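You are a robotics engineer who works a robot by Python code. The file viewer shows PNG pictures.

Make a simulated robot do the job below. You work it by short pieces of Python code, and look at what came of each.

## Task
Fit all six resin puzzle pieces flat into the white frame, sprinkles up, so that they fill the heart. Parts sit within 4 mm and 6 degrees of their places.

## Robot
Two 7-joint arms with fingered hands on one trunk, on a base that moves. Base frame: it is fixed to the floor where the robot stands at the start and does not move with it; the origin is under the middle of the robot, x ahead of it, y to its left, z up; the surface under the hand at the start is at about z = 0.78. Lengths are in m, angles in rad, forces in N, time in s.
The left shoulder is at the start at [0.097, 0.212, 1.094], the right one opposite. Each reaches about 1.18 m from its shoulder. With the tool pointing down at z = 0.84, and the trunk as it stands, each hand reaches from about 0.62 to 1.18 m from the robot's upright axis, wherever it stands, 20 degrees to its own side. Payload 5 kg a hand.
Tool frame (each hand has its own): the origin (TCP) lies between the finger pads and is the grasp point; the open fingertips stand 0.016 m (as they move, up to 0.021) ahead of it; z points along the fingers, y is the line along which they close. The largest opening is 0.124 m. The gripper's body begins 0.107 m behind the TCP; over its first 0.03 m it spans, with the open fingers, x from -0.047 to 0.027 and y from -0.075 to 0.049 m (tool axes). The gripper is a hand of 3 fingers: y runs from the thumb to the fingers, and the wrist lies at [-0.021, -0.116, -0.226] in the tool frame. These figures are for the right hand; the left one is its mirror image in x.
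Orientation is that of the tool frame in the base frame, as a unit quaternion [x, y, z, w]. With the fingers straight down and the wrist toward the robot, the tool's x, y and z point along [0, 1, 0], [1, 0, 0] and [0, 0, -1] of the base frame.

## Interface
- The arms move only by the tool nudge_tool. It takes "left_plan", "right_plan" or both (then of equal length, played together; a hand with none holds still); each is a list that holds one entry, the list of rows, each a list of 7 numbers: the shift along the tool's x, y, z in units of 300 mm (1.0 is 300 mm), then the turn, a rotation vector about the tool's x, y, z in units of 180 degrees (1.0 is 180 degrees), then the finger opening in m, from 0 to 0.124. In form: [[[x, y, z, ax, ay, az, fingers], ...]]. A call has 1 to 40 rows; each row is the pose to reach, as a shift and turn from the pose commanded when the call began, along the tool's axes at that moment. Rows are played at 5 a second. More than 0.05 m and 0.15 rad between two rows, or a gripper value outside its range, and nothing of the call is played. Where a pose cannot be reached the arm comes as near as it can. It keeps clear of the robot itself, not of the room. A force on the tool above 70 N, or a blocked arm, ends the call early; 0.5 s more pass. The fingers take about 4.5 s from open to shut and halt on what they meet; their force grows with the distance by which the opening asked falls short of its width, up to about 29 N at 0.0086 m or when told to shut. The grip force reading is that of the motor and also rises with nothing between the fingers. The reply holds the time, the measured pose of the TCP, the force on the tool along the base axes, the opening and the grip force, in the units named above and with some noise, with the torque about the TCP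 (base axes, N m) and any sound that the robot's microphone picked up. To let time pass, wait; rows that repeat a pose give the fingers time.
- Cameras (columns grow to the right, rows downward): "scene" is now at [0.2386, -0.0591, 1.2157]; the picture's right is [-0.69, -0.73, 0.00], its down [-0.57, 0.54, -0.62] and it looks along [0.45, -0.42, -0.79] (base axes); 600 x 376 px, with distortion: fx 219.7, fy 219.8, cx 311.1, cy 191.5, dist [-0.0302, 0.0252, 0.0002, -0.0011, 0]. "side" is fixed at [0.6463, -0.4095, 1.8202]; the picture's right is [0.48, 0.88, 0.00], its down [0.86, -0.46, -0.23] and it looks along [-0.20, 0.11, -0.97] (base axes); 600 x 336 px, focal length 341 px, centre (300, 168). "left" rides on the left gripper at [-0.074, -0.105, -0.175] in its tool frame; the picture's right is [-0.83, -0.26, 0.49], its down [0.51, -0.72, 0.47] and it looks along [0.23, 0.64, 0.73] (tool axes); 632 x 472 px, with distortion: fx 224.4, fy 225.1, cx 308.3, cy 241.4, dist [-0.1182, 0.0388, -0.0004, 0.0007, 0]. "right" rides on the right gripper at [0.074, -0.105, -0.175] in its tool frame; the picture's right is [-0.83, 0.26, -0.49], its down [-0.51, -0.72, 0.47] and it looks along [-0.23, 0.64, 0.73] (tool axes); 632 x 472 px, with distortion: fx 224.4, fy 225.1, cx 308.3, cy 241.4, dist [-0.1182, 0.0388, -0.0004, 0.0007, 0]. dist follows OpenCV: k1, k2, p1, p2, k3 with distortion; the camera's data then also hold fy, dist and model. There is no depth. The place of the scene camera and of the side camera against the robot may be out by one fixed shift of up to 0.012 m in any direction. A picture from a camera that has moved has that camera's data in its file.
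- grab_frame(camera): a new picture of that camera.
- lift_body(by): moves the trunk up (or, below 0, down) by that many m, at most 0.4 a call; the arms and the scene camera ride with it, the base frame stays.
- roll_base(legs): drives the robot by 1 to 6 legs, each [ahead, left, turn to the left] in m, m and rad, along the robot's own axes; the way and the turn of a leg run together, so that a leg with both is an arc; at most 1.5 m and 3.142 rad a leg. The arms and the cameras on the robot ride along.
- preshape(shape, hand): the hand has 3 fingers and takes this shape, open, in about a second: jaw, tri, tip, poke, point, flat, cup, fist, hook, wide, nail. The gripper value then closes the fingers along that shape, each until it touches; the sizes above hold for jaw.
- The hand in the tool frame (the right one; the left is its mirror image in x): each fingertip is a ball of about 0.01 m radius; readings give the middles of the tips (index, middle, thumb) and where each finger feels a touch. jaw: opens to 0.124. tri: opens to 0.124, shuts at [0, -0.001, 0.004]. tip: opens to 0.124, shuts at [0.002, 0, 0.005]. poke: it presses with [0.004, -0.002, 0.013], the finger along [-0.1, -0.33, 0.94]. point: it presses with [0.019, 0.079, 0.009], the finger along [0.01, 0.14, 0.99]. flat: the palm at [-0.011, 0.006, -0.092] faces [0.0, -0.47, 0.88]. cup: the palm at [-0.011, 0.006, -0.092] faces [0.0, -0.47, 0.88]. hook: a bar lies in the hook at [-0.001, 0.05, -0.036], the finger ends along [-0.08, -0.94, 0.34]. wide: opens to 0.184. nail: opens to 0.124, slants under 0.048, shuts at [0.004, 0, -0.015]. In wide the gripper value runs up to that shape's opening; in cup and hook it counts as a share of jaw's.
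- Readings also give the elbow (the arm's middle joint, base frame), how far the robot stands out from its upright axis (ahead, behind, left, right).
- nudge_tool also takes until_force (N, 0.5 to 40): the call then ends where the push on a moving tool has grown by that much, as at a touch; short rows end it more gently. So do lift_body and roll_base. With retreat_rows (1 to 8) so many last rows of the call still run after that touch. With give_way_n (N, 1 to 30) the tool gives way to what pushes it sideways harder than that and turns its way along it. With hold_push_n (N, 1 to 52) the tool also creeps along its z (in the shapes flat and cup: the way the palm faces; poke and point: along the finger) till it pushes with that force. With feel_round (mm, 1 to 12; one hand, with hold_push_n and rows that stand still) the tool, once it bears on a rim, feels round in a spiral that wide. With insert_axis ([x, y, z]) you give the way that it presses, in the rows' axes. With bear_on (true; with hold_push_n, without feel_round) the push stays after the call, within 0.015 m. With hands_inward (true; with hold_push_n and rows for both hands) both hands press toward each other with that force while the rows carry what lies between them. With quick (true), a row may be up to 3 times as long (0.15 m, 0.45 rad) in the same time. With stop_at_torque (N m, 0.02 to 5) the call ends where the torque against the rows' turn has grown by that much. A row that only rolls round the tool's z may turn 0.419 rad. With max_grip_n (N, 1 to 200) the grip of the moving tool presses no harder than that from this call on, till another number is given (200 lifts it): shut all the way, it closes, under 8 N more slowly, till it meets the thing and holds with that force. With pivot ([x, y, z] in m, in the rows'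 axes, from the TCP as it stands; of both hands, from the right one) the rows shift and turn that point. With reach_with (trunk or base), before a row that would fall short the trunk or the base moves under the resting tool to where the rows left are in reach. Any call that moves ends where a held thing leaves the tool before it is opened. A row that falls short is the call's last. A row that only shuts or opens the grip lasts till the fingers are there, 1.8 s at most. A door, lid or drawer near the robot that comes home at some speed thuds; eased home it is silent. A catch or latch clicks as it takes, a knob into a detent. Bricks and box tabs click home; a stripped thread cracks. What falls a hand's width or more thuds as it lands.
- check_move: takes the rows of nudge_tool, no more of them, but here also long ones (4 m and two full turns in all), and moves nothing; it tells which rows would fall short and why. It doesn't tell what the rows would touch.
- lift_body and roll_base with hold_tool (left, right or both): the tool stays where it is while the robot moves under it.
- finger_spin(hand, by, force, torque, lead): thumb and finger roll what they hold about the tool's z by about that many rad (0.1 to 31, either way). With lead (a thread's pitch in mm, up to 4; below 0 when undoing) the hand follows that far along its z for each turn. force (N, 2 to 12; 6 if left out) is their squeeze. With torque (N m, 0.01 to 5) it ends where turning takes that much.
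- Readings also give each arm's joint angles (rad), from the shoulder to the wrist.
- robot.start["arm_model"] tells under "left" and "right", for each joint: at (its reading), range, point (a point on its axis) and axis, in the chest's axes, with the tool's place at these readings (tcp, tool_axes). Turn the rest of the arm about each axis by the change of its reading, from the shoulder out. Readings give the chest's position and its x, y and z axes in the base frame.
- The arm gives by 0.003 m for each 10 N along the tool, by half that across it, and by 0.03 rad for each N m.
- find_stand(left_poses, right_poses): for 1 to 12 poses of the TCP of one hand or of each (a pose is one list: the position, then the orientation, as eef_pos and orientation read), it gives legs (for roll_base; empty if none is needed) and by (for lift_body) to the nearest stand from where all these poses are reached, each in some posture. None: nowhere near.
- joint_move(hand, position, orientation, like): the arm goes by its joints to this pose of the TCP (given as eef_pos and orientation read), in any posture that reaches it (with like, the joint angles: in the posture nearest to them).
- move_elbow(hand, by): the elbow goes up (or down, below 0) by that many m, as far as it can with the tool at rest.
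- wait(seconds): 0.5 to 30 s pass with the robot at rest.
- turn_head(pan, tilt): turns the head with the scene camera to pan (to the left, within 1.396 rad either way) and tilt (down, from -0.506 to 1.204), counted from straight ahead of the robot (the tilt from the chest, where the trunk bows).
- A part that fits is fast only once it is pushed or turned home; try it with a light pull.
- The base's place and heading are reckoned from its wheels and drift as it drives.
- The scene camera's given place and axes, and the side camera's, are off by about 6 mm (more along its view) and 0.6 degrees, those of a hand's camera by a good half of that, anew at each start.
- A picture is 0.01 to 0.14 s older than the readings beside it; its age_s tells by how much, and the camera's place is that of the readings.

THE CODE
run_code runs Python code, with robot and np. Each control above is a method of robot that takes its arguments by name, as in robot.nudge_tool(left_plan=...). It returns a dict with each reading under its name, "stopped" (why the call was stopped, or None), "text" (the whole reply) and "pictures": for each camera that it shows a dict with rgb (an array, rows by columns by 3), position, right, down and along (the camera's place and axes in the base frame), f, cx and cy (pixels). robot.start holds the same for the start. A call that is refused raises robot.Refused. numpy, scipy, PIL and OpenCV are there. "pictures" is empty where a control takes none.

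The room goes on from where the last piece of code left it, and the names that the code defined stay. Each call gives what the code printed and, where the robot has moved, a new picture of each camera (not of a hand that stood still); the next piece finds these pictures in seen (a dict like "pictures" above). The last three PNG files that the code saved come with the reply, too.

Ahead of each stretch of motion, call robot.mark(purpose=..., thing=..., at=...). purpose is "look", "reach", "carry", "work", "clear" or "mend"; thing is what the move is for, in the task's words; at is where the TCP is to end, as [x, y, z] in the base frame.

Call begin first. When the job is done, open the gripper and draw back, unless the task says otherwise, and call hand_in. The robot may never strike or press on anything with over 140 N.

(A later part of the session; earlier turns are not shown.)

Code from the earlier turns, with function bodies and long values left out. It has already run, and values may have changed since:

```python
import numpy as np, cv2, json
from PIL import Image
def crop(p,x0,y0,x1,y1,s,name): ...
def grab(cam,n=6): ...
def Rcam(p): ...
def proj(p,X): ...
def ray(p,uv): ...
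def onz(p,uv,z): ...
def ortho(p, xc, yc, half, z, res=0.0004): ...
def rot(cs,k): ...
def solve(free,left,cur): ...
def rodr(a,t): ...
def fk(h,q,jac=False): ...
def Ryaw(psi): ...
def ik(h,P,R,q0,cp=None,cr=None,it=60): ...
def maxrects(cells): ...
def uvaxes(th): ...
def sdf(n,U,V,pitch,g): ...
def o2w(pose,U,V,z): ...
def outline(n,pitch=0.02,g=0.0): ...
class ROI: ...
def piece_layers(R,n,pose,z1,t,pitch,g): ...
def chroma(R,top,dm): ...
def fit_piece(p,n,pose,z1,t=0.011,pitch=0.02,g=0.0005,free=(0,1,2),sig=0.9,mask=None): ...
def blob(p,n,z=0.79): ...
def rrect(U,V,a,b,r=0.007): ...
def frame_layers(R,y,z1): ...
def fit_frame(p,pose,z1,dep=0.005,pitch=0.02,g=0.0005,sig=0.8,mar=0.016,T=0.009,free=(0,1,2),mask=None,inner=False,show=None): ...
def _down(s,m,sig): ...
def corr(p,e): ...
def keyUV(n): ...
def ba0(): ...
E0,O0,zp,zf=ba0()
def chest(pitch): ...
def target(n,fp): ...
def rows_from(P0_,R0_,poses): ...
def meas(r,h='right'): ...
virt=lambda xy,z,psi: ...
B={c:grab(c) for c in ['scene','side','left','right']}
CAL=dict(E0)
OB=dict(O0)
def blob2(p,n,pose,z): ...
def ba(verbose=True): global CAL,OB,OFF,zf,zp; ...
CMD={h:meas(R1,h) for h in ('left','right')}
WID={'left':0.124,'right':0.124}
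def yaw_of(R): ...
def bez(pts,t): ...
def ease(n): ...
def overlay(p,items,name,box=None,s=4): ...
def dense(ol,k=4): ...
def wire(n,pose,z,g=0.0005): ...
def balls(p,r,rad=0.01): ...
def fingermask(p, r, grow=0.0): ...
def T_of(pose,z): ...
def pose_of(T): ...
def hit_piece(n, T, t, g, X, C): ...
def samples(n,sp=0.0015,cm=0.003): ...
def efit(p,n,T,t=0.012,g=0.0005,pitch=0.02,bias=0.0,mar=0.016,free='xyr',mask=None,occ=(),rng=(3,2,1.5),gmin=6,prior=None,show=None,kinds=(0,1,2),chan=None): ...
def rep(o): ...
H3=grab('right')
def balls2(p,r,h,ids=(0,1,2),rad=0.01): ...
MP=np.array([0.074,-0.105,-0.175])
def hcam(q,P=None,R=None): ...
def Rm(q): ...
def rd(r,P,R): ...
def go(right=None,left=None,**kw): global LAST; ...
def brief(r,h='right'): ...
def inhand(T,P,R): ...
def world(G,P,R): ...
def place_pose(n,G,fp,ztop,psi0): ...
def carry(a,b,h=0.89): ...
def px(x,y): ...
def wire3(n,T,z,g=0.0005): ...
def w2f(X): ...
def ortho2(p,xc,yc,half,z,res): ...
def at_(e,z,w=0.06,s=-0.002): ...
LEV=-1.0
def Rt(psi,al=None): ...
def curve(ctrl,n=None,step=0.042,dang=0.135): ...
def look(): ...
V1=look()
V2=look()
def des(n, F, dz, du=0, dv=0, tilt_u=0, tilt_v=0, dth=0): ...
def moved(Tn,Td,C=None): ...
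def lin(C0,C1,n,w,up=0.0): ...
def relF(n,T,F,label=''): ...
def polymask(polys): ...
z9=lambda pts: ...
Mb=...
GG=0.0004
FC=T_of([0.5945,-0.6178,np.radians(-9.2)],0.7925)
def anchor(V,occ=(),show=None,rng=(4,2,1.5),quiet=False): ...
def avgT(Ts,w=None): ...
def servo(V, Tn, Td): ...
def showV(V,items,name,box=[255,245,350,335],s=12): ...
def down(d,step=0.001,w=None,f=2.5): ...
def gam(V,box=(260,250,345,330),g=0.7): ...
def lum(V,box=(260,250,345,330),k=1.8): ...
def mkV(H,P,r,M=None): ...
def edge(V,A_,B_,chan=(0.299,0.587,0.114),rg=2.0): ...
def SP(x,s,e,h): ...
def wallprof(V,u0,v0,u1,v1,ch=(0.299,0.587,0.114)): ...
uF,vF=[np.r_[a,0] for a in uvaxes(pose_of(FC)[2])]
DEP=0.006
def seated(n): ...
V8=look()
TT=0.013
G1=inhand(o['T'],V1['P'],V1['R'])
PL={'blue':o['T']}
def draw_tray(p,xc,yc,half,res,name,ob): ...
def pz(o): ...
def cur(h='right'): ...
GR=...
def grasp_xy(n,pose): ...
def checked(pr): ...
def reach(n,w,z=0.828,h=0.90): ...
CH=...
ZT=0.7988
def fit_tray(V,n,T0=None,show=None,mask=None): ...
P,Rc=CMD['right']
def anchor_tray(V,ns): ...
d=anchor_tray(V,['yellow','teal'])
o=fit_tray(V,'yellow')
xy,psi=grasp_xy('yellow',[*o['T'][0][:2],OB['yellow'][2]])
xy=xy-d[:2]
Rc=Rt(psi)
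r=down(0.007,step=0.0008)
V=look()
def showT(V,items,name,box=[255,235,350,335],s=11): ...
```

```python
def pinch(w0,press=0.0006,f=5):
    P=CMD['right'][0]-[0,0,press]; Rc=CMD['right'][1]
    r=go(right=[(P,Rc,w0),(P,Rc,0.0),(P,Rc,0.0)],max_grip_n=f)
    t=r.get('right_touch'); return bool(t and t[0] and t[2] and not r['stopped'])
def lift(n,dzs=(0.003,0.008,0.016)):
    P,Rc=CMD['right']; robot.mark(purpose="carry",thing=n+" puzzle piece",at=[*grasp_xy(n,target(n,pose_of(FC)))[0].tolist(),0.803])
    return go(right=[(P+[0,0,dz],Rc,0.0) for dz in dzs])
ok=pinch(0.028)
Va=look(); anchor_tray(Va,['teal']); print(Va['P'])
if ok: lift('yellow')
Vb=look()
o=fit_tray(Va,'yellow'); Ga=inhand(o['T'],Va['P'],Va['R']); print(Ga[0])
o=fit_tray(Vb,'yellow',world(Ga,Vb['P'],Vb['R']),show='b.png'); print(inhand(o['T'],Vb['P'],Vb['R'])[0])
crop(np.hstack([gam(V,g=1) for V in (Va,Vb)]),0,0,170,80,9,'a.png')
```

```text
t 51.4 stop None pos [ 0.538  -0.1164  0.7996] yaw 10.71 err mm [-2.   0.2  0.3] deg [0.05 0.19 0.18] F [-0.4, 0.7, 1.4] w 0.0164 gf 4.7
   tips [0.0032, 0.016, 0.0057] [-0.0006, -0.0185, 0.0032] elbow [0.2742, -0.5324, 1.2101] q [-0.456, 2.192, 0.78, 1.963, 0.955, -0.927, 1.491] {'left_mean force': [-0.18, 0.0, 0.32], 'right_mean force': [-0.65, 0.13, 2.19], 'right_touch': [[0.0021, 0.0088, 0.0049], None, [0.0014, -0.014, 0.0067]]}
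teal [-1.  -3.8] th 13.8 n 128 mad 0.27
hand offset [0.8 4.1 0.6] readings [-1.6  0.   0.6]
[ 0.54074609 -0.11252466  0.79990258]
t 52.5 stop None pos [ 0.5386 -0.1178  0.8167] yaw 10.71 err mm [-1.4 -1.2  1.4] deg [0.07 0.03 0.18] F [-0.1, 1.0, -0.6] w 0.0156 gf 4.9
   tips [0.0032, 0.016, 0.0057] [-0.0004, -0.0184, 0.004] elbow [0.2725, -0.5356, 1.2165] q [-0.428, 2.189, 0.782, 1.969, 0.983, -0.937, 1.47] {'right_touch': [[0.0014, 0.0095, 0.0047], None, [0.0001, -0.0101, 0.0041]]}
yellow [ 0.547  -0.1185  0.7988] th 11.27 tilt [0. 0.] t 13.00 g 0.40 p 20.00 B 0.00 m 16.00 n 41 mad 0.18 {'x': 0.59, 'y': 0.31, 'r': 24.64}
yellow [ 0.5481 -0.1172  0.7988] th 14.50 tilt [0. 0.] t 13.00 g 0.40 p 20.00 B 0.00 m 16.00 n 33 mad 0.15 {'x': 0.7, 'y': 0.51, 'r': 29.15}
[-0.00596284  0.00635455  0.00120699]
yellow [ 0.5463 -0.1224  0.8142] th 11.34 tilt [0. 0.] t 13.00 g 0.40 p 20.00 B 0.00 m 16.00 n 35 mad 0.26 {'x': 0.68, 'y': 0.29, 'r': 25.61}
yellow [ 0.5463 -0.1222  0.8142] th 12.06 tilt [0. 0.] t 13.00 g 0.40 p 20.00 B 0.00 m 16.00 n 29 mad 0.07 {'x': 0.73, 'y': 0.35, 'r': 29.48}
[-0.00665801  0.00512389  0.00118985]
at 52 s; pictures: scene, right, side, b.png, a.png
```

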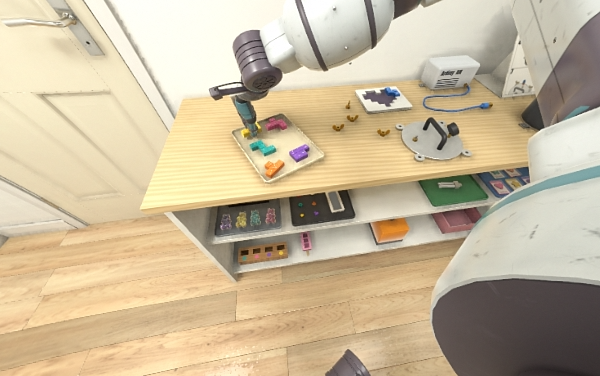

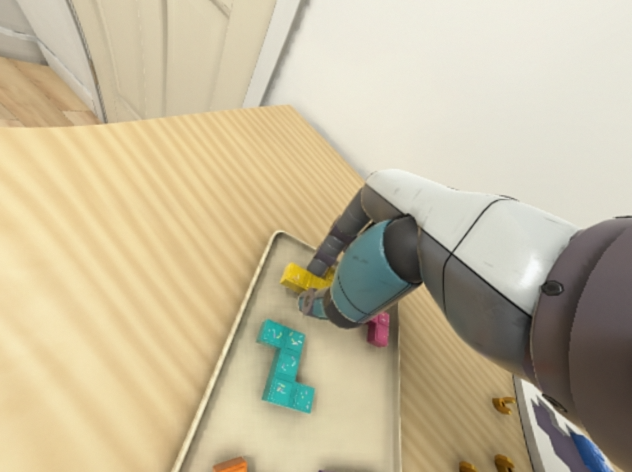

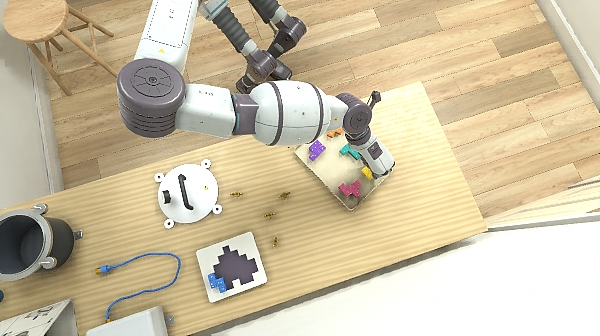

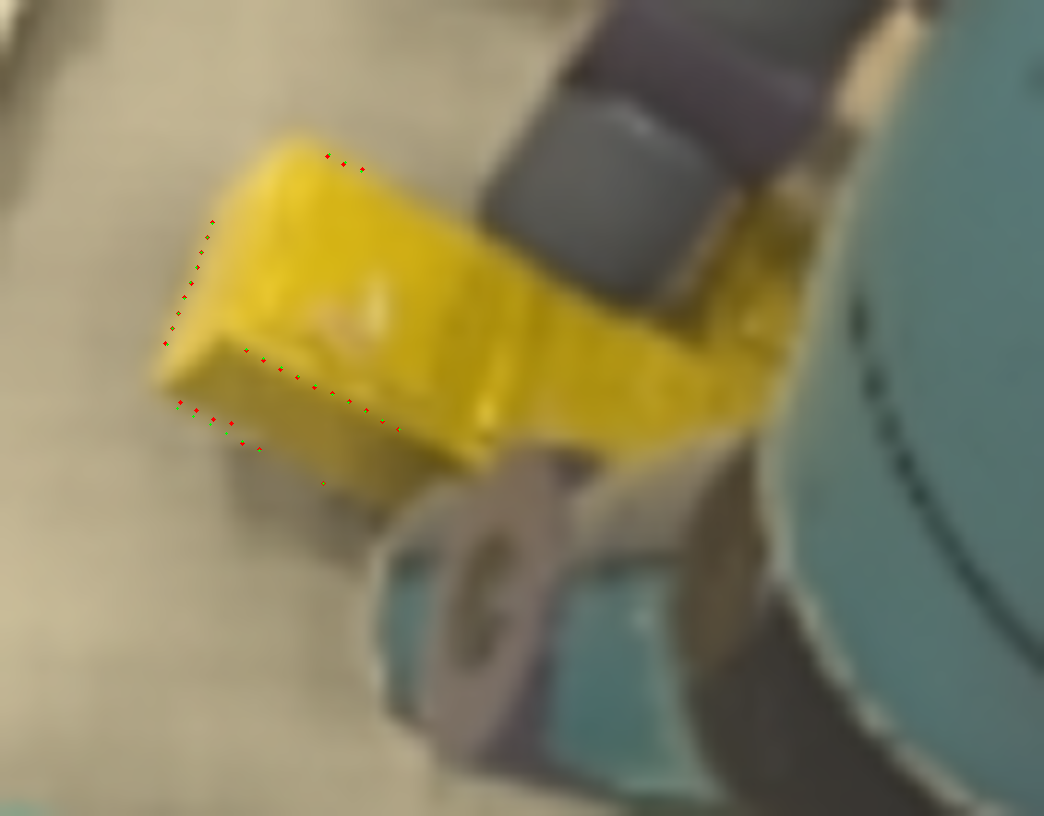

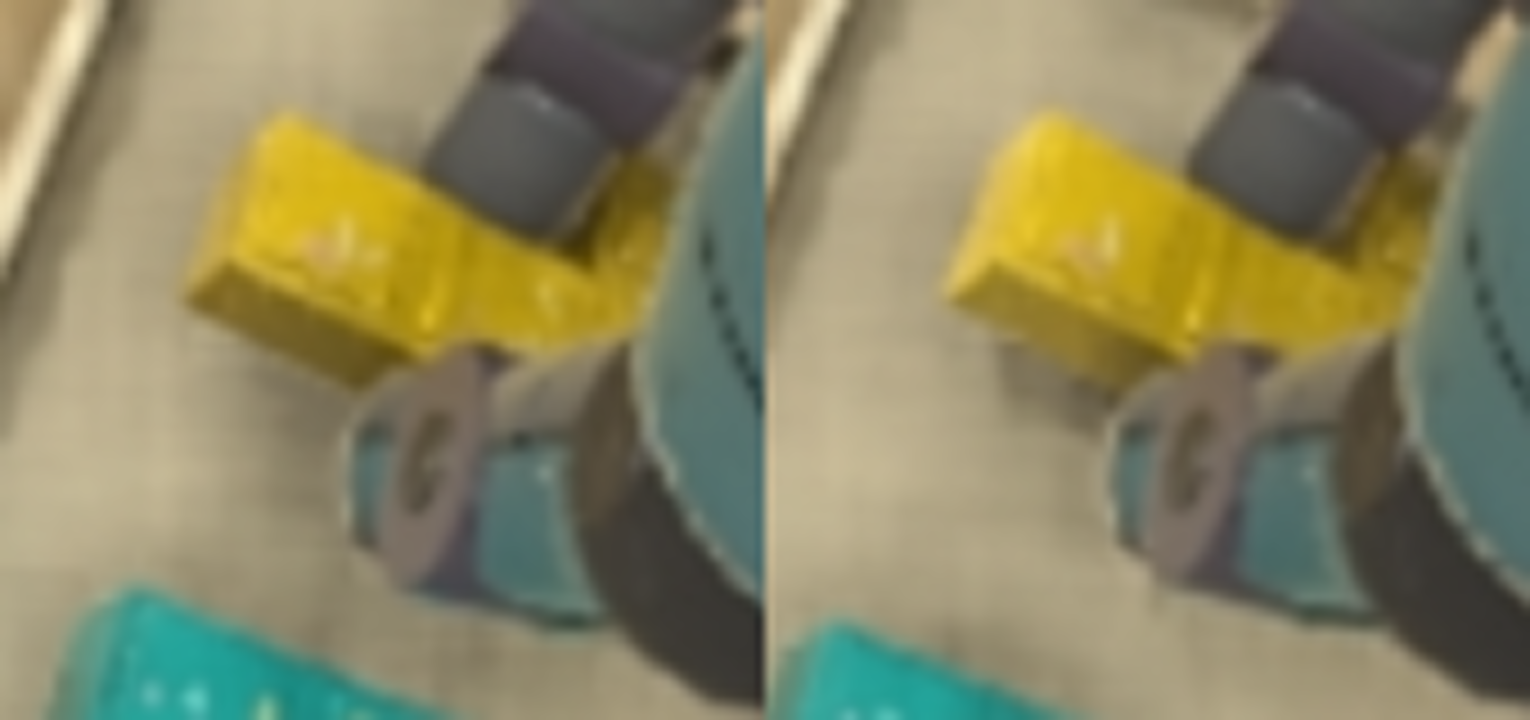

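```python
G=inhand(T_of([0.547,-0.1185,np.radians(11.0)],ZT),Va['P'],Va['R'])
def carry_to(n,G,Td,h=0.875,off=(0,0,0)):
    R=Td[1]@G[1].T; P=Td[0]-R@G[0]-np.array(off); a=cur(); psi=yaw_of(R)
    b=np.r_[P,psi,0.0,np.degrees(np.arcsin(-R[2,1]))]; a1=a.copy(); a1[2]=h; b1=b.copy(); b1[2]=h
    print('to',b.round(4)); return go(right=checked(curve([a,a1,b1,b],step=0.038,dang=0.13)))
r=carry_to('yellow',G,des('yellow',FC,0.013,du=-0.0015),off=(0.001,0.003,0))
def occs(n,T): return [(n,T)]+list(PL.items())
V=look(); anchor(V,occs('yellow',world(G,V['P'],V['R'])),show='b.png',rng=(6,4,2)); Vh=V
Tn=world(G,V['P'],V['R']); relF('yellow',Tn,FC,'pred')
for ch in (CH['yellow'],None):
    o=efit(V['p'],'yellow',Tn,t=TT,g=GG,free='xyr',mask=V['M'],chan=ch,show='c.png'); relF('yellow',o['T'],FC,'fit n %d mad %.2f'%(o['n'],o['mad']))
showV(V,occs('yellow',o['T']),'a.png')
```

```text
to [ 0.581  -0.6354  0.8196 -9.4743  0.     -0.8578]
t 56.2 stop None pos [ 0.5795 -0.6354  0.8213] yaw -9.33 err mm [-1.5  0.   1.7] deg [0.17 0.27 0.14] F [-0.3, 0.6, -0.1] w 0.0156 gf 5.2
   tips [0.0032, 0.016, 0.0057] [-0.0004, -0.0184, 0.004] elbow [0.0292, -0.7427, 1.0162] q [-0.072, 1.349, 0.777, 1.642, 1.079, -1.077, 0.555] {'right_touch': [[0.0016, 0.0082, 0.005], None, [0.0004, -0.0096, 0.0044]]}
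frame [ 0.5945 -0.6213  0.7921] th -9.09 tilt [-0.3 -0.1] t 6.00 g 0.00 p 20.00 B 0.00 m 16.00 n 270 mad 0.10 {'x': 0.11, 'y': 0.04, 'r': 1.03, 'z': 0.15, 'a': 2.33, 'b': 1.4}
pred yellow du -1.97 dv -1.09 dz(rim) 13.43 dth -0.07 tilt_u 0.0 tilt_v -0.6
fit n 34 mad 0.11 yellow du -2.37 dv -0.75 dz(rim) 13.43 dth 0.60 tilt_u 0.0 tilt_v -0.6
fit n 35 mad 0.10 yellow du -2.47 dv -0.97 dz(rim) 13.43 dth 0.53 tilt_u 0.0 tilt_v -0.6
at 56 s; pictures: scene, right, side, b.png, c.png, a.png
```

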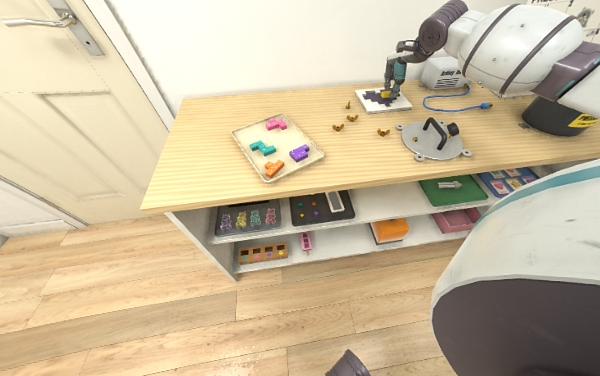

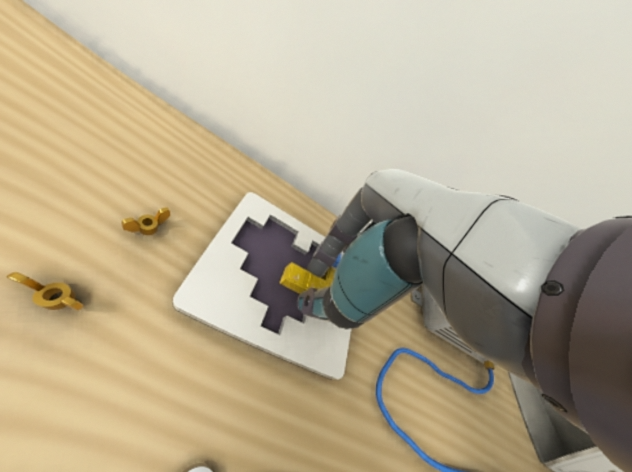

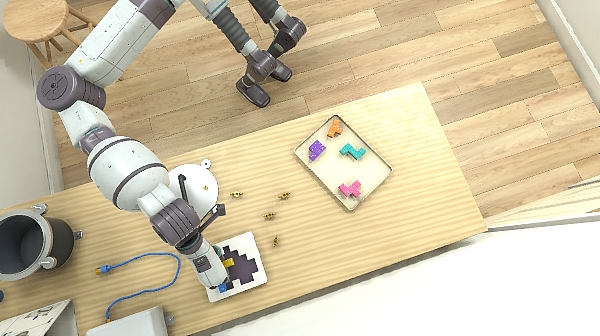

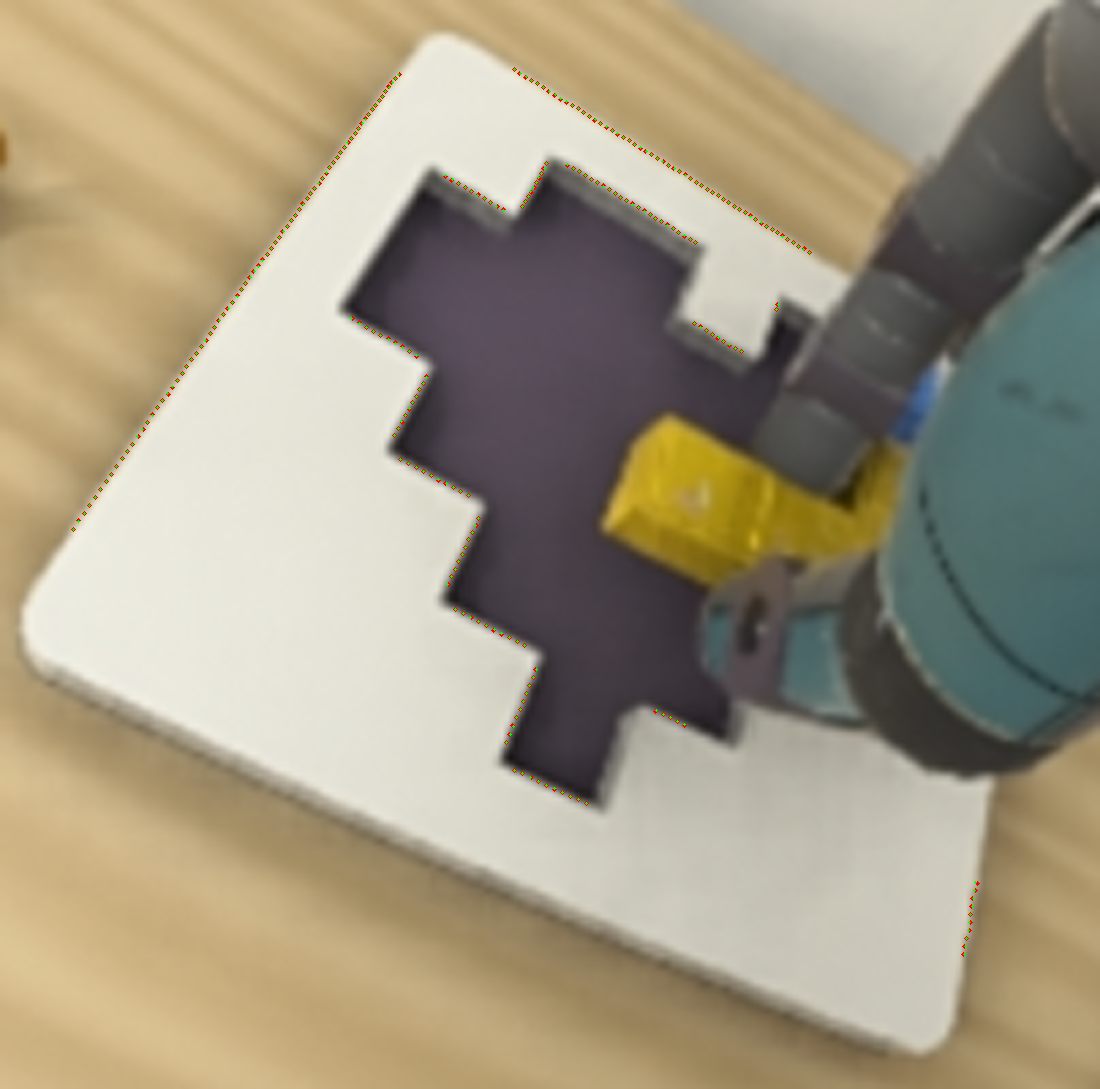

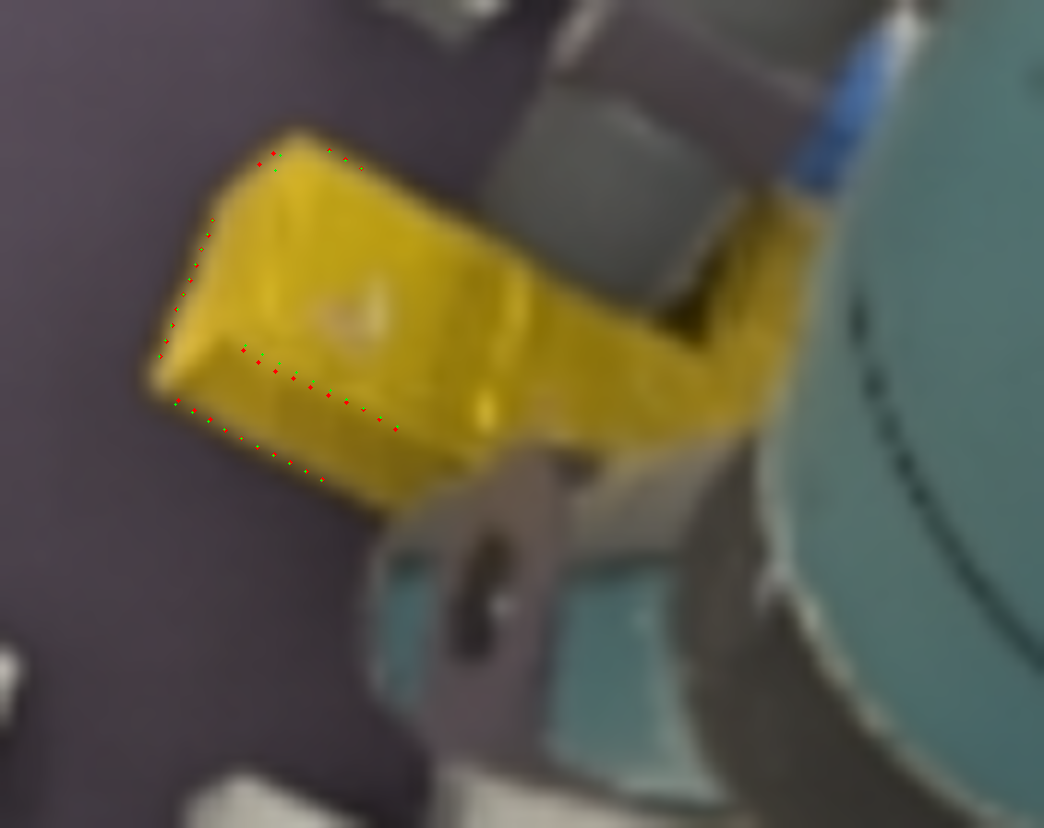

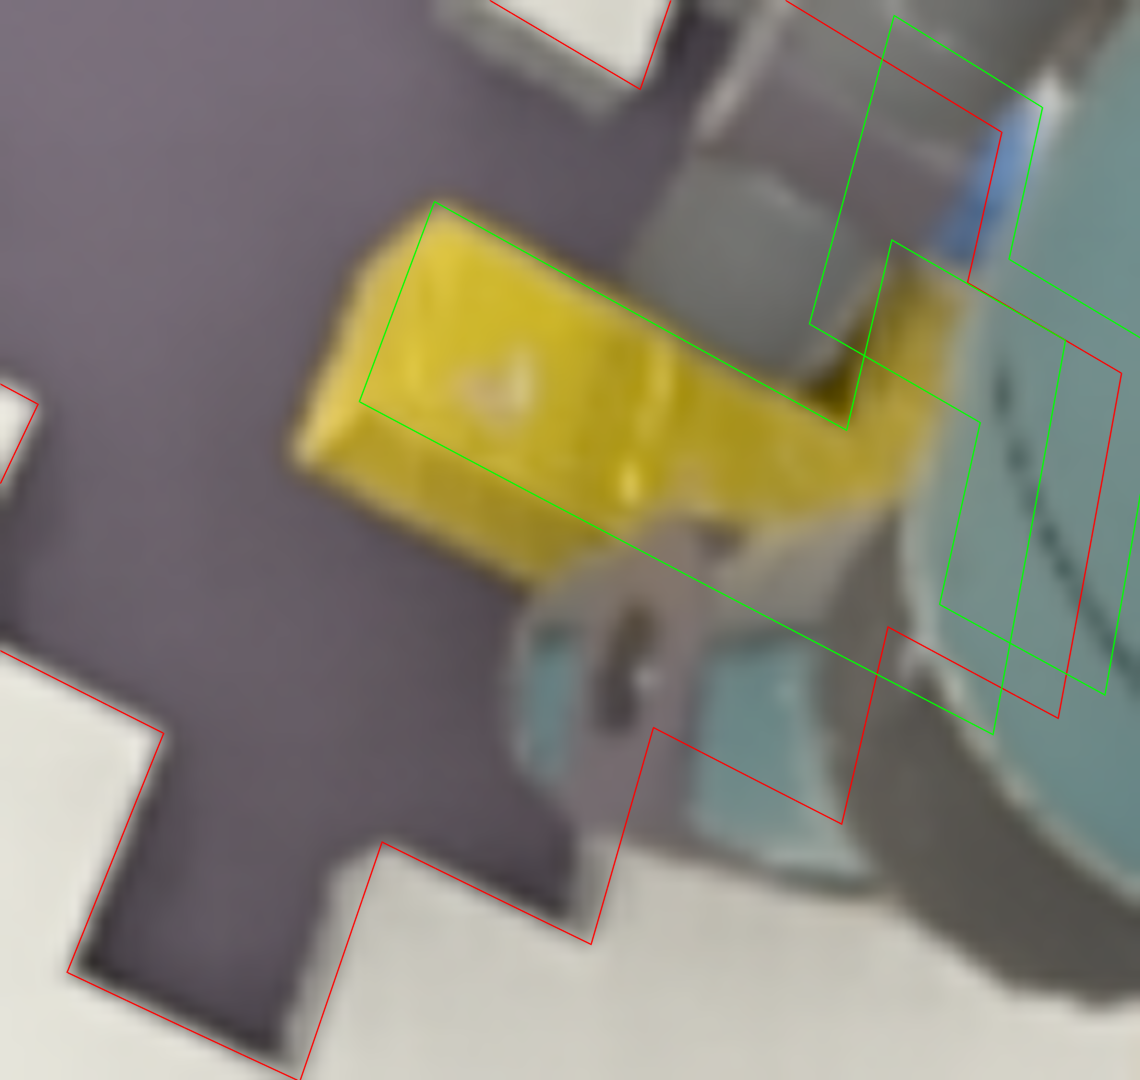

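```python
def thumbmask(V,rad=0.009):
    p=V['p']; m=np.ones((472,632),np.uint8); b=proj(p,balls(p,rd(V['r'],V['P'],V['R']),rad)[1][0]); c=b.mean(0)
    cv2.fillConvexPoly(m,cv2.convexHull(np.vstack([b+[2,0],[c+[8,-12]],[[329,max(287,c[1]-17)],[335,c[1]+15]]]).round().astype(np.int32)),0)
    cv2.fillPoly(m,[np.array([[329,304],[331,282],[342,256],[360,230],[632,200],[632,472],[560,472],[420,295],[375,336],[340,340]])],0)
    return m>0
def refit(V,n,G,show='c.png',w=(1,1,0.5),kinds=(0,1)):
    Tn=world(G,V['P'],V['R']); relF(n,Tn,FC,'pred'); Ts=[]; M=thumbmask(V)
    for ch in (CH[n],None):
        o=efit(V['p'],n,Tn,t=TT,g=GG,free='xyr',mask=M,chan=ch,rng=(2,1.5,1.2),gmin=4,show=show,kinds=kinds); relF(n,o['T'],FC,'fit n %d mad %.2f'%(o['n'],o['mad'])); Ts.append(o['T'])
    T=avgT(Ts+[Tn],w); relF(n,T,FC,'avg'); return inhand(T,V['P'],V['R'])
G=refit(Vh,'yellow',G)
def step_to(V,n,G,Td,rows=2):
    C1=servo(V,world(G,V['P'],V['R']),Td); print('shift',((C1[0]-CMD['right'][0])*1e3).round(1)); go(right=lin(CMD['right'],C1,rows,0.0)); return lookF(n,G)
def lookF(n,G):
    V=look(); anchor(V,occs(n,world(G,V['P'],V['R'])),rng=(6,4,2)); relF(n,world(G,V['P'],V['R']),FC,'now'); return V
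Vi=step_to(Vh,'yellow',G,des('yellow',FC,0.0088,du=-0.0008))
```

```text
pred yellow du -1.97 dv -1.09 dz(rim) 13.43 dth -0.07 tilt_u 0.0 tilt_v -0.6
fit n 73 mad 0.21 yellow du -2.47 dv -0.95 dz(rim) 13.43 dth 0.73 tilt_u 0.0 tilt_v -0.6
fit n 71 mad 0.11 yellow du -2.47 dv -0.93 dz(rim) 13.43 dth 0.63 tilt_u 0.0 tilt_v -0.6
avg yellow du -2.37 dv -0.97 dz(rim) 13.43 dth 0.53 tilt_u 0.0 tilt_v -0.6
shift [ 0.6 -1.6 -4.7]
t 57.0 stop None pos [ 0.5805 -0.6375  0.8141] yaw -9.98 err mm [-1.1 -0.4 -0.8] deg [-0.14  0.09  0.02] F [-0.1, 0.8, 0.0] w 0.0151 gf 5.1
   tips [0.0025, 0.0167, 0.0049] [0.0009, -0.018, 0.0034] elbow [0.0288, -0.7463, 1.0146] q [-0.073, 1.342, 0.768, 1.649, 1.054, -1.059, 0.574] {'right_touch': [[0.0031, 0.009, 0.0056], None, [0.0008, -0.0099, 0.0037]]}
frame [ 0.5941 -0.6219  0.7924] th -9.11 tilt [-0.3 -0. ] t 6.00 g 0.00 p 20.00 B 0.00 m 16.00 n 272 mad 0.09 {'x': 0.11, 'y': 0.04, 'r': 1.01, 'z': 0.15, 'a': 2.22, 'b': 1.36}
now yellow du -1.31 dv 0.36 dz(rim) 8.54 dth 0.03 tilt_u 0.2 tilt_v 0.2
at 57 s; pictures: scene, right, side, c.png
```

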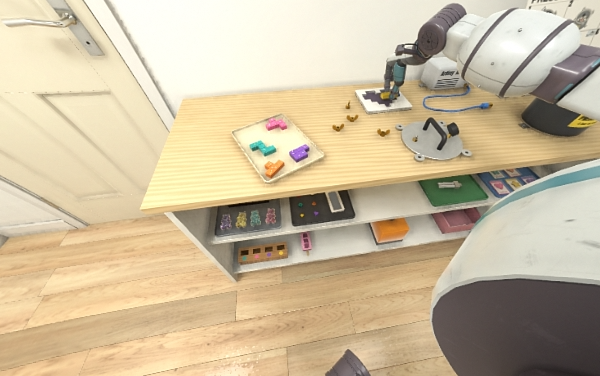

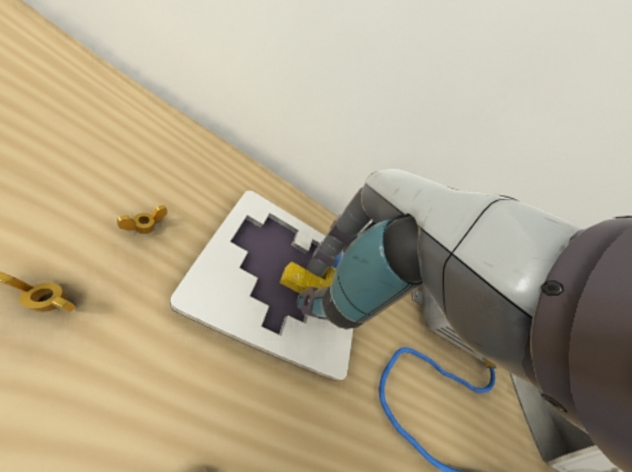

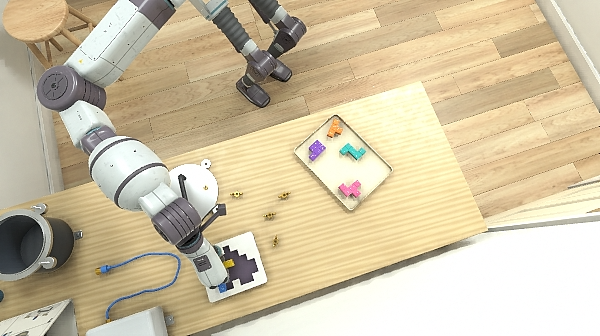

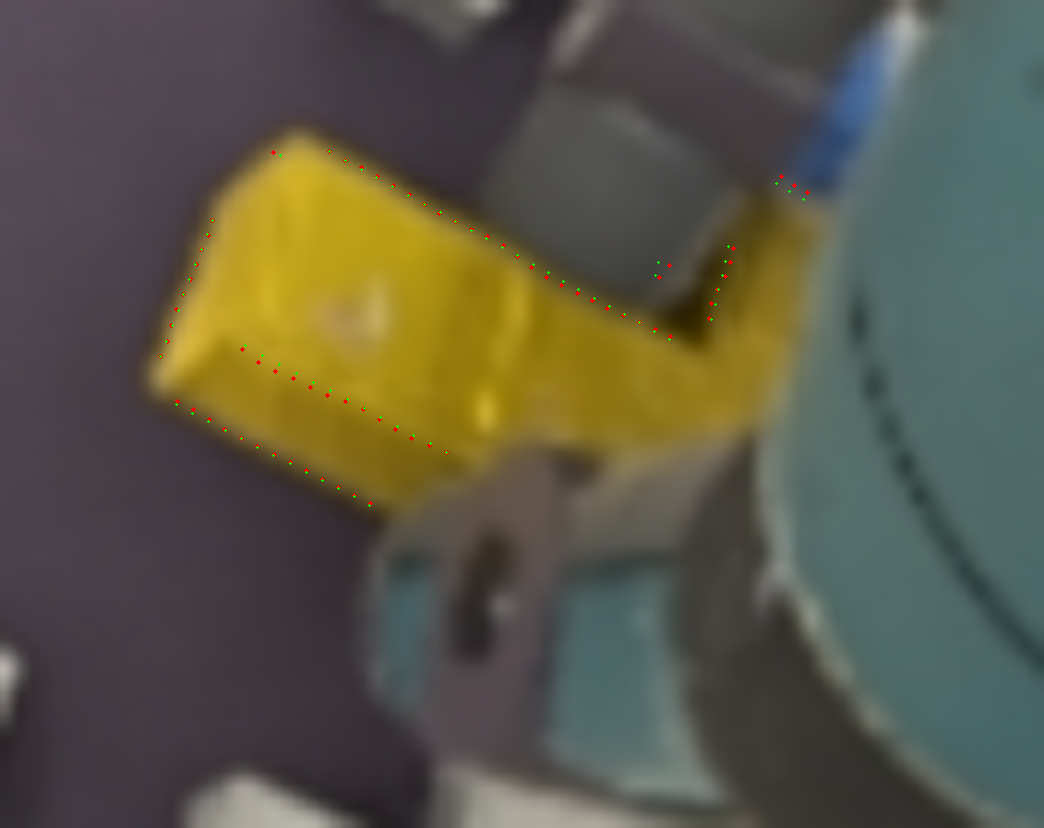

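```python
def shift_down(du,dv,dz,step=0.0012,f=2.5,first=0.0006):
    P,R=CMD['right']; P=P+du*uF+dv*vF; n=int(np.ceil((dz-first)/step-1e-6))
    return go(right=[(P-[0,0,first+(dz-first)*i/max(n,1)],R,0.0) for i in range(0,n+1)],until_force=f)
def tiltfit(V,n,G,ax):
    Tn=world(G,V['P'],V['R']); M=thumbmask(V)
    for ch in (CH[n],None):
        o=efit(V['p'],n,Tn,t=TT,g=GG,free='xyr',mask=M,chan=ch,rng=(2,1.5,1.2),gmin=4,kinds=(0,),occ=list(PL.items())); relF(n,o['T'],FC,'  fit mad %.2f'%o['mad'])
def cmp(Vs,name='a.png',box=(265,250,340,320),g=0.8):
    im=np.hstack([gam(V,box,g) for V in Vs]); s=10; im=cv2.resize(im,None,fx=s,fy=s,interpolation=cv2.INTER_CUBIC); w=(box[2]-box[0])*s
    for i,V in enumerate(Vs):
        uv=((proj(V['p'],wire3(CURN,world(G,V['P'],V['R']),0,GG))-box[:2]+.5)*s-.5+[i*w,0])*16; cv2.polylines(im,[uv.astype(np.int32)],True,(0,255,0),1,cv2.LINE_AA,4)
    Image.fromarray(im).save(name)
CURN='yellow'
r=shift_down(0.0003,-0.0004,0.006)
Vj=lookF('yellow',G); refit(Vj,'yellow',G,show=None); cmp([Vi,Vj])
```

```text
t 58.6 stop None pos [ 0.5797 -0.6367  0.81  ] yaw -9.98 err mm [-1.5  0.6  1.1] deg [-0.14  0.09  0.02] F [-0.2, 0.2, -0.1] w 0.0151 gf 5.3
   tips [0.0025, 0.0167, 0.0049] [0.0009, -0.018, 0.0034] elbow [0.0268, -0.7425, 1.0133] q [-0.073, 1.34, 0.759, 1.648, 1.051, -1.049, 0.578] {'right_touch': [[0.003, 0.0101, 0.0044], None, [0.0012, -0.0087, 0.0032]]}
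frame [ 0.594  -0.6216  0.7923] th -9.16 tilt [-0.5 -0.1] t 6.00 g 0.00 p 20.00 B 0.00 m 16.00 n 270 mad 0.03 {'x': 0.11, 'y': 0.04, 'r': 0.98, 'z': 0.14, 'a': 2.13, 'b': 1.3}
now yellow du -0.71 dv 0.09 dz(rim) 2.71 dth 0.03 tilt_u 0.3 tilt_v 0.2
pred yellow du -0.71 dv 0.09 dz(rim) 2.71 dth 0.03 tilt_u 0.3 tilt_v 0.2
fit n 66 mad 0.17 yellow du -1.05 dv 0.33 dz(rim) 2.71 dth -2.39 tilt_u 0.3 tilt_v 0.2
fit n 75 mad 0.10 yellow du -1.21 dv 0.59 dz(rim) 2.71 dth -1.88 tilt_u 0.3 tilt_v 0.2
avg yellow du -1.04 dv 0.39 dz(rim) 2.71 dth -1.71 tilt_u 0.3 tilt_v 0.2
at 59 s; pictures: scene, right, side, a.png
```

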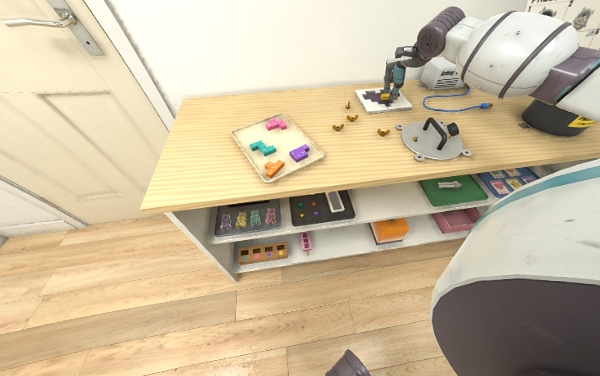

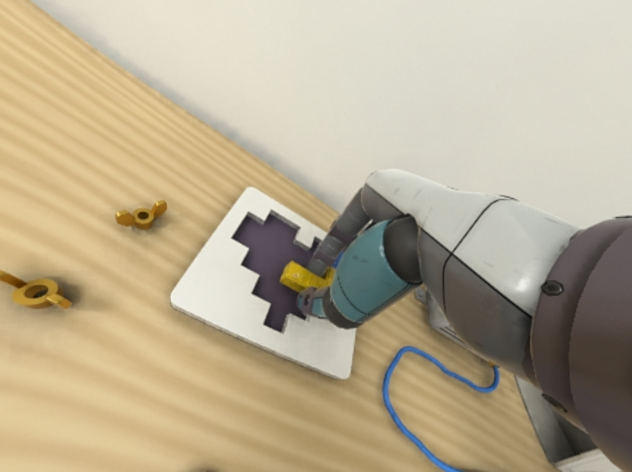

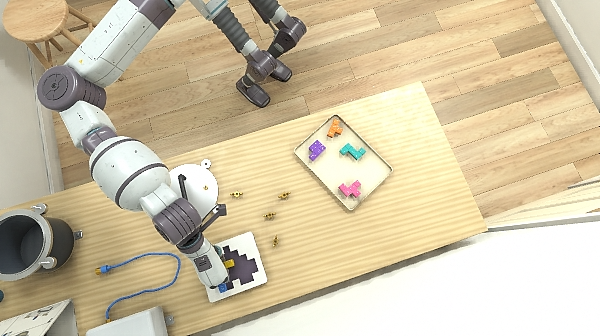

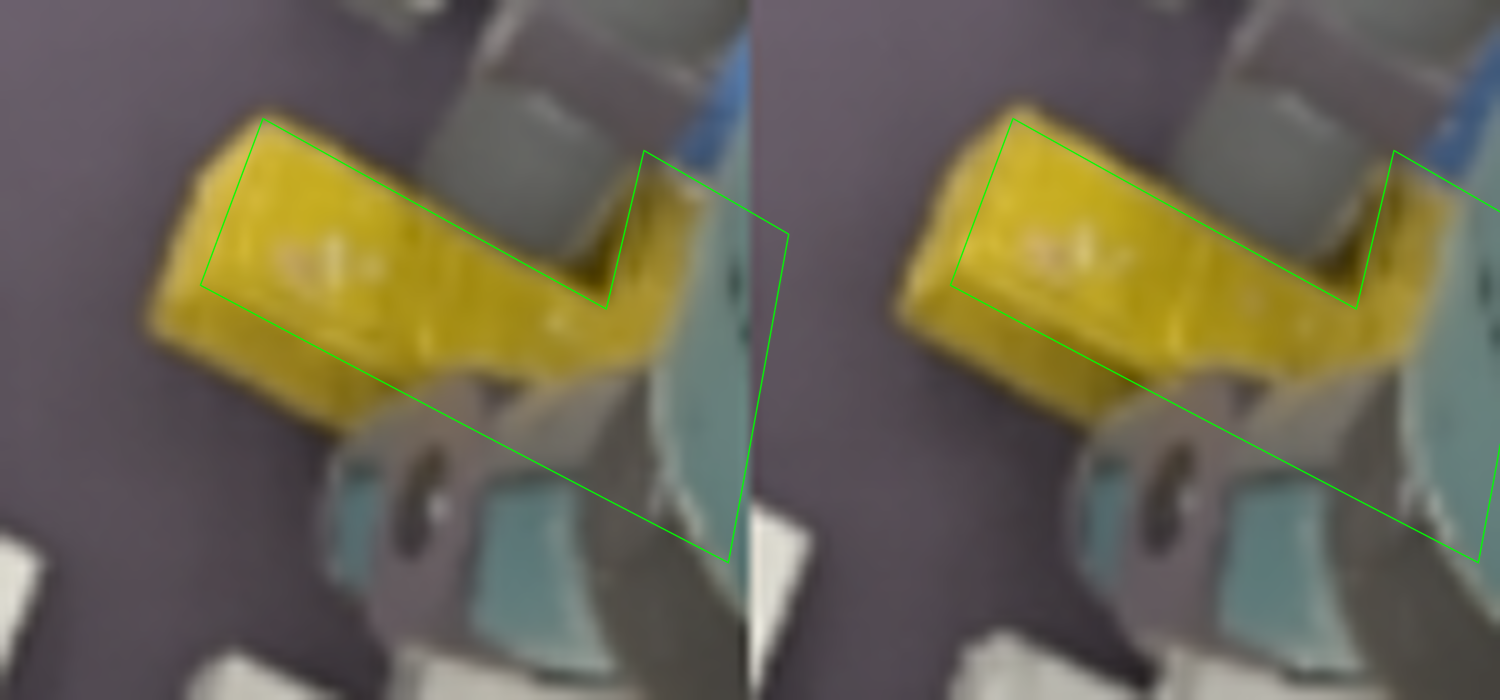

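```python
def fit6(V,n,G,lab='',ch=None,show=None,kinds=(0,1)):
    Tn=world(G,V['P'],V['R'])
    o=efit(V['p'],n,Tn,t=TT,g=GG,free='xyrab',mask=thumbmask(V),chan=ch,rng=(2,1.5,1.2),gmin=4,show=show,prior={'a':0.06,'b':0.06},kinds=kinds); relF(n,o['T'],FC,lab+' n %d mad %.2f'%(o['n'],o['mad'])); return o
for V,lab in ((Vh,'h'),(Vi,'i'),(Vj,'j')):
    relF('yellow',world(G,V['P'],V['R']),FC,'pred')
    for ch in (CH['yellow'],None,[0.5,0.5,0]): o=fit6(V,'yellow',G,lab,ch,show='b.png')
print(o['sd'])
crop(np.hstack([lum(V,(275,255,338,300),1.5) for V in (Vh,Vj)]),0,0,126,45,12,'a.png')
C_=grab('scene',10); D_=grab('side',10)
Image.fromarray(np.hstack([cv2.resize(C_['rgb'][75:115,368:408],None,fx=18,fy=18,interpolation=cv2.INTER_CUBIC),cv2.resize(D_['rgb'][245:285,205:245],None,fx=18,fy=18,interpolation=cv2.INTER_CUBIC)])).save('c.png')
```

```text
pred yellow du -2.37 dv -0.97 dz(rim) 13.43 dth 0.53 tilt_u 0.0 tilt_v -0.6
h n 71 mad 0.20 yellow du -2.16 dv -0.82 dz(rim) 13.44 dth -0.25 tilt_u 1.5 tilt_v 0.1
h n 70 mad 0.09 yellow du -2.39 dv -0.59 dz(rim) 13.44 dth 0.45 tilt_u 0.4 tilt_v 1.2
h n 71 mad 0.10 yellow du -2.38 dv -0.55 dz(rim) 13.44 dth 0.45 tilt_u 0.5 tilt_v 1.3
pred yellow du -1.31 dv 0.36 dz(rim) 8.54 dth 0.03 tilt_u 0.2 tilt_v 0.2
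i n 71 mad 0.19 yellow du -2.09 dv 0.39 dz(rim) 8.56 dth 1.53 tilt_u -2.3 tilt_v -2.1
i n 69 mad 0.11 yellow du -1.63 dv 0.77 dz(rim) 8.54 dth -0.23 tilt_u -0.1 tilt_v -0.1
i n 69 mad 0.10 yellow du -1.59 dv 0.81 dz(rim) 8.54 dth -0.29 tilt_u 0.2 tilt_v -0.0
pred yellow du -0.71 dv 0.09 dz(rim) 2.71 dth 0.03 tilt_u 0.3 tilt_v 0.2
j n 75 mad 0.18 yellow du -1.83 dv -0.13 dz(rim) 2.75 dth 0.28 tilt_u -2.1 tilt_v -3.7
j n 76 mad 0.09 yellow du -1.26 dv 0.34 dz(rim) 2.72 dth -1.59 tilt_u 0.3 tilt_v -1.8
j n 74 mad 0.09 yellow du -1.22 dv 0.33 dz(rim) 2.72 dth -1.73 tilt_u 0.5 tilt_v -1.8
{'x': np.float64(0.00017258347517932224), 'y': np.float64(0.0001351397746442715), 'r': np.float64(0.01367868882262012), 'a': np.float64(0.021187013994734636), 'b': np.float64(0.012336989711953336)}
at 59 s; pictures: b.png, a.png, c.png
```

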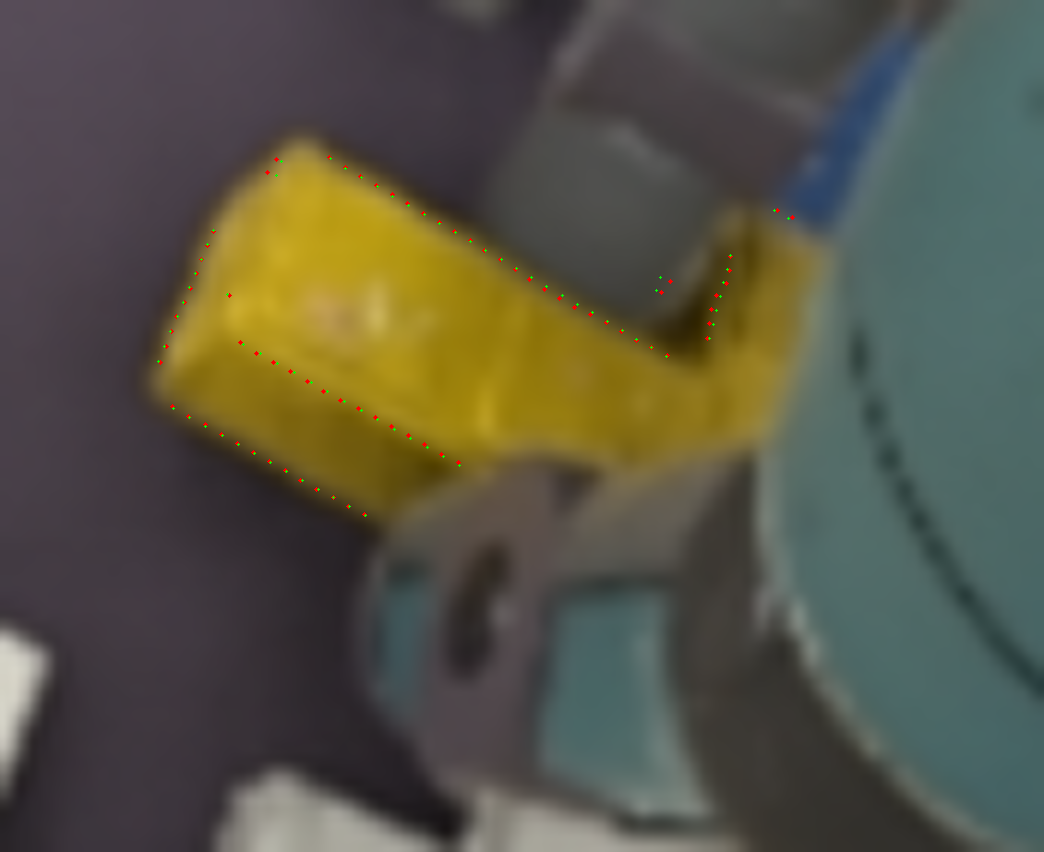

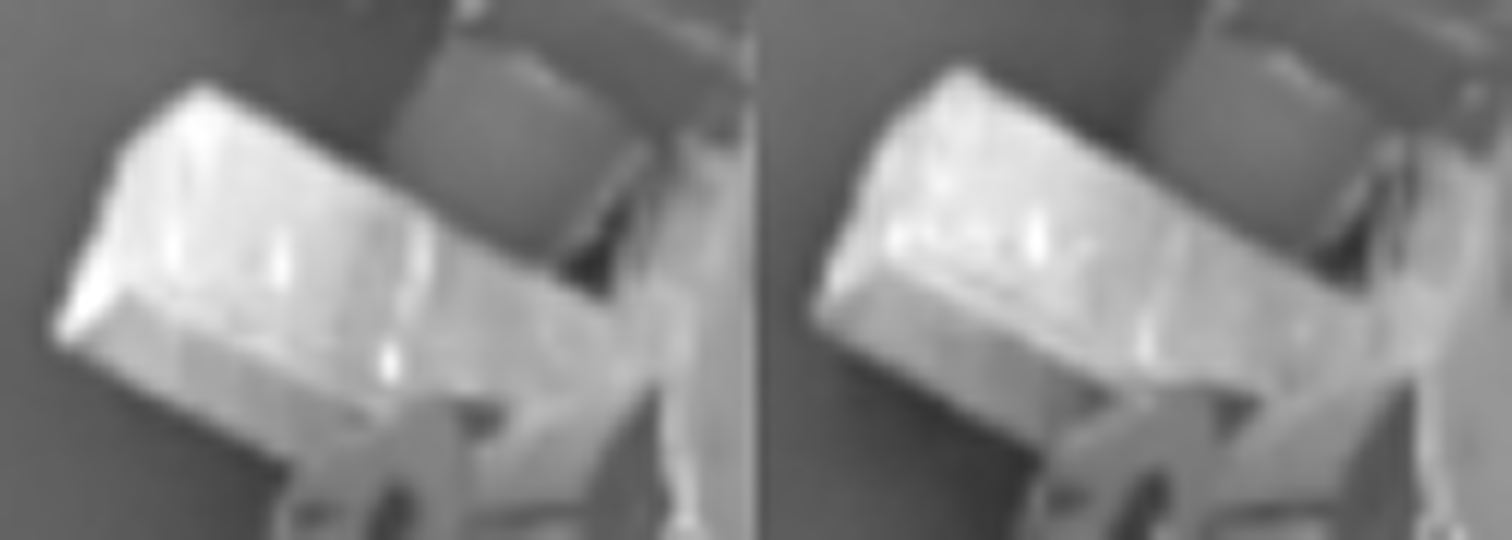

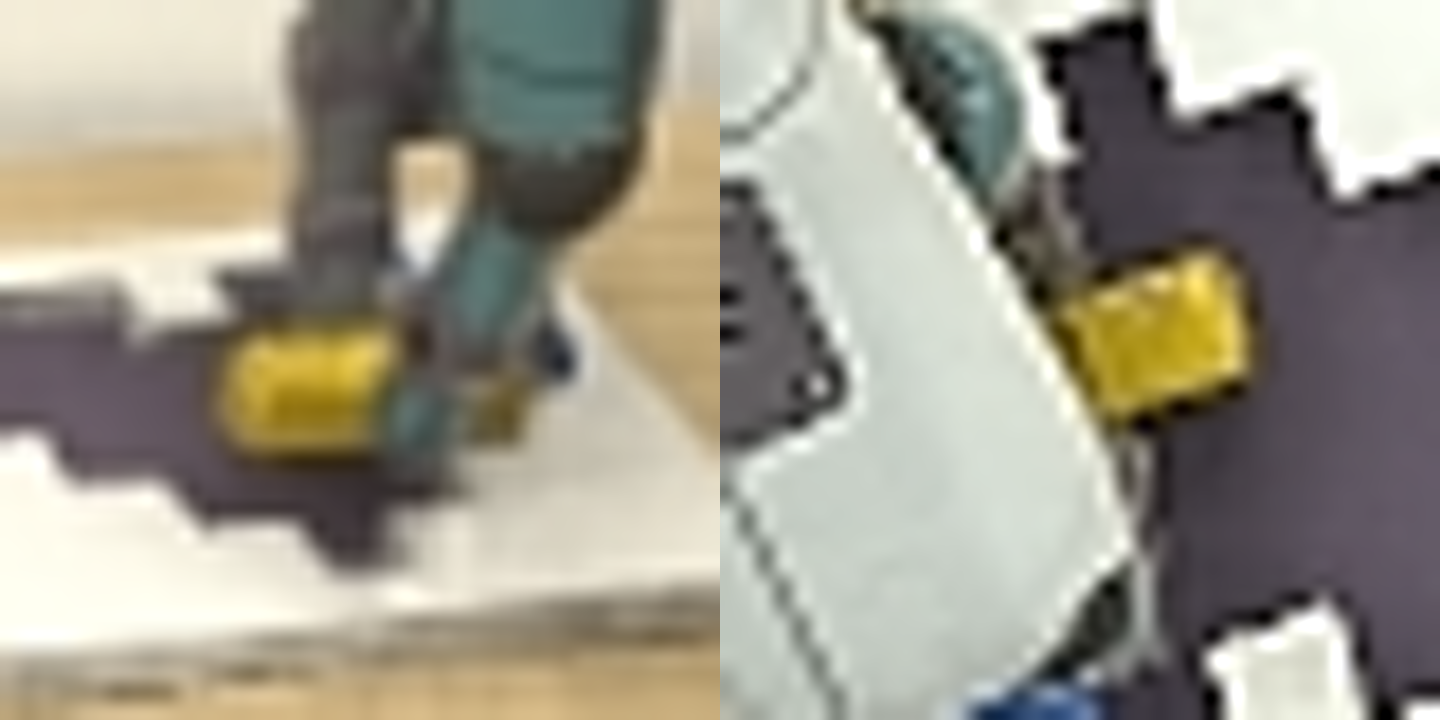

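```python
Tj=avgT([o['T'],world(G,Vj['P'],Vj['R'])],[3,1]); G=inhand(Tj,Vj['P'],Vj['R']); relF('yellow',Tj,FC)
C1=servo(Vj,Tj,des('yellow',FC,0.0017,du=-0.0007,dv=0.0002,tilt_v=-0.7))
r=go(right=[(C1[0]-[0,0,d],C1[1],0.0) for d in (0,0.001,0.002,0.0032,0.0045)],until_force=2.5)
Vk=lookF('yellow',G); o=fit6(Vk,'yellow',G,'k'); cmp([Vj,Vk])
```

```text
yellow du -1.09 dv 0.27 dz(rim) 2.72 dth -1.29 tilt_u 0.5 tilt_v -1.3
t 60.0 stop None pos [ 0.5793 -0.6384  0.8037] yaw -8.61 err mm [-1.4 -0.5  0.3] deg [-0.04 -0.01  0.13] F [0.4, -0.2, 0.4] w 0.0152 gf 5.3
   tips [0.0021, 0.0162, 0.0051] [-0.0002, -0.0192, 0.0032] elbow [0.0259, -0.7445, 1.0079] q [-0.072, 1.326, 0.756, 1.646, 1.061, -1.021, 0.546] {'right_touch': [[0.0011, 0.0091, 0.0045], None, [0.0, -0.0095, 0.0033]]}
frame [ 0.5939 -0.6217  0.7924] th -9.16 tilt [-0.3 -0.2] t 6.00 g 0.00 p 20.00 B 0.00 m 16.00 n 263 mad 0.01 {'x': 0.11, 'y': 0.04, 'r': 1.02, 'z': 0.13, 'a': 2.08, 'b': 1.23}
now yellow du -0.89 dv 0.21 dz(rim) -2.93 dth 0.05 tilt_u -0.2 tilt_v -0.7
k n 77 mad 0.10 yellow du -0.68 dv -0.09 dz(rim) -2.93 dth 0.52 tilt_u -0.8 tilt_v -0.3
at 60 s; pictures: scene, right, side, a.png
```

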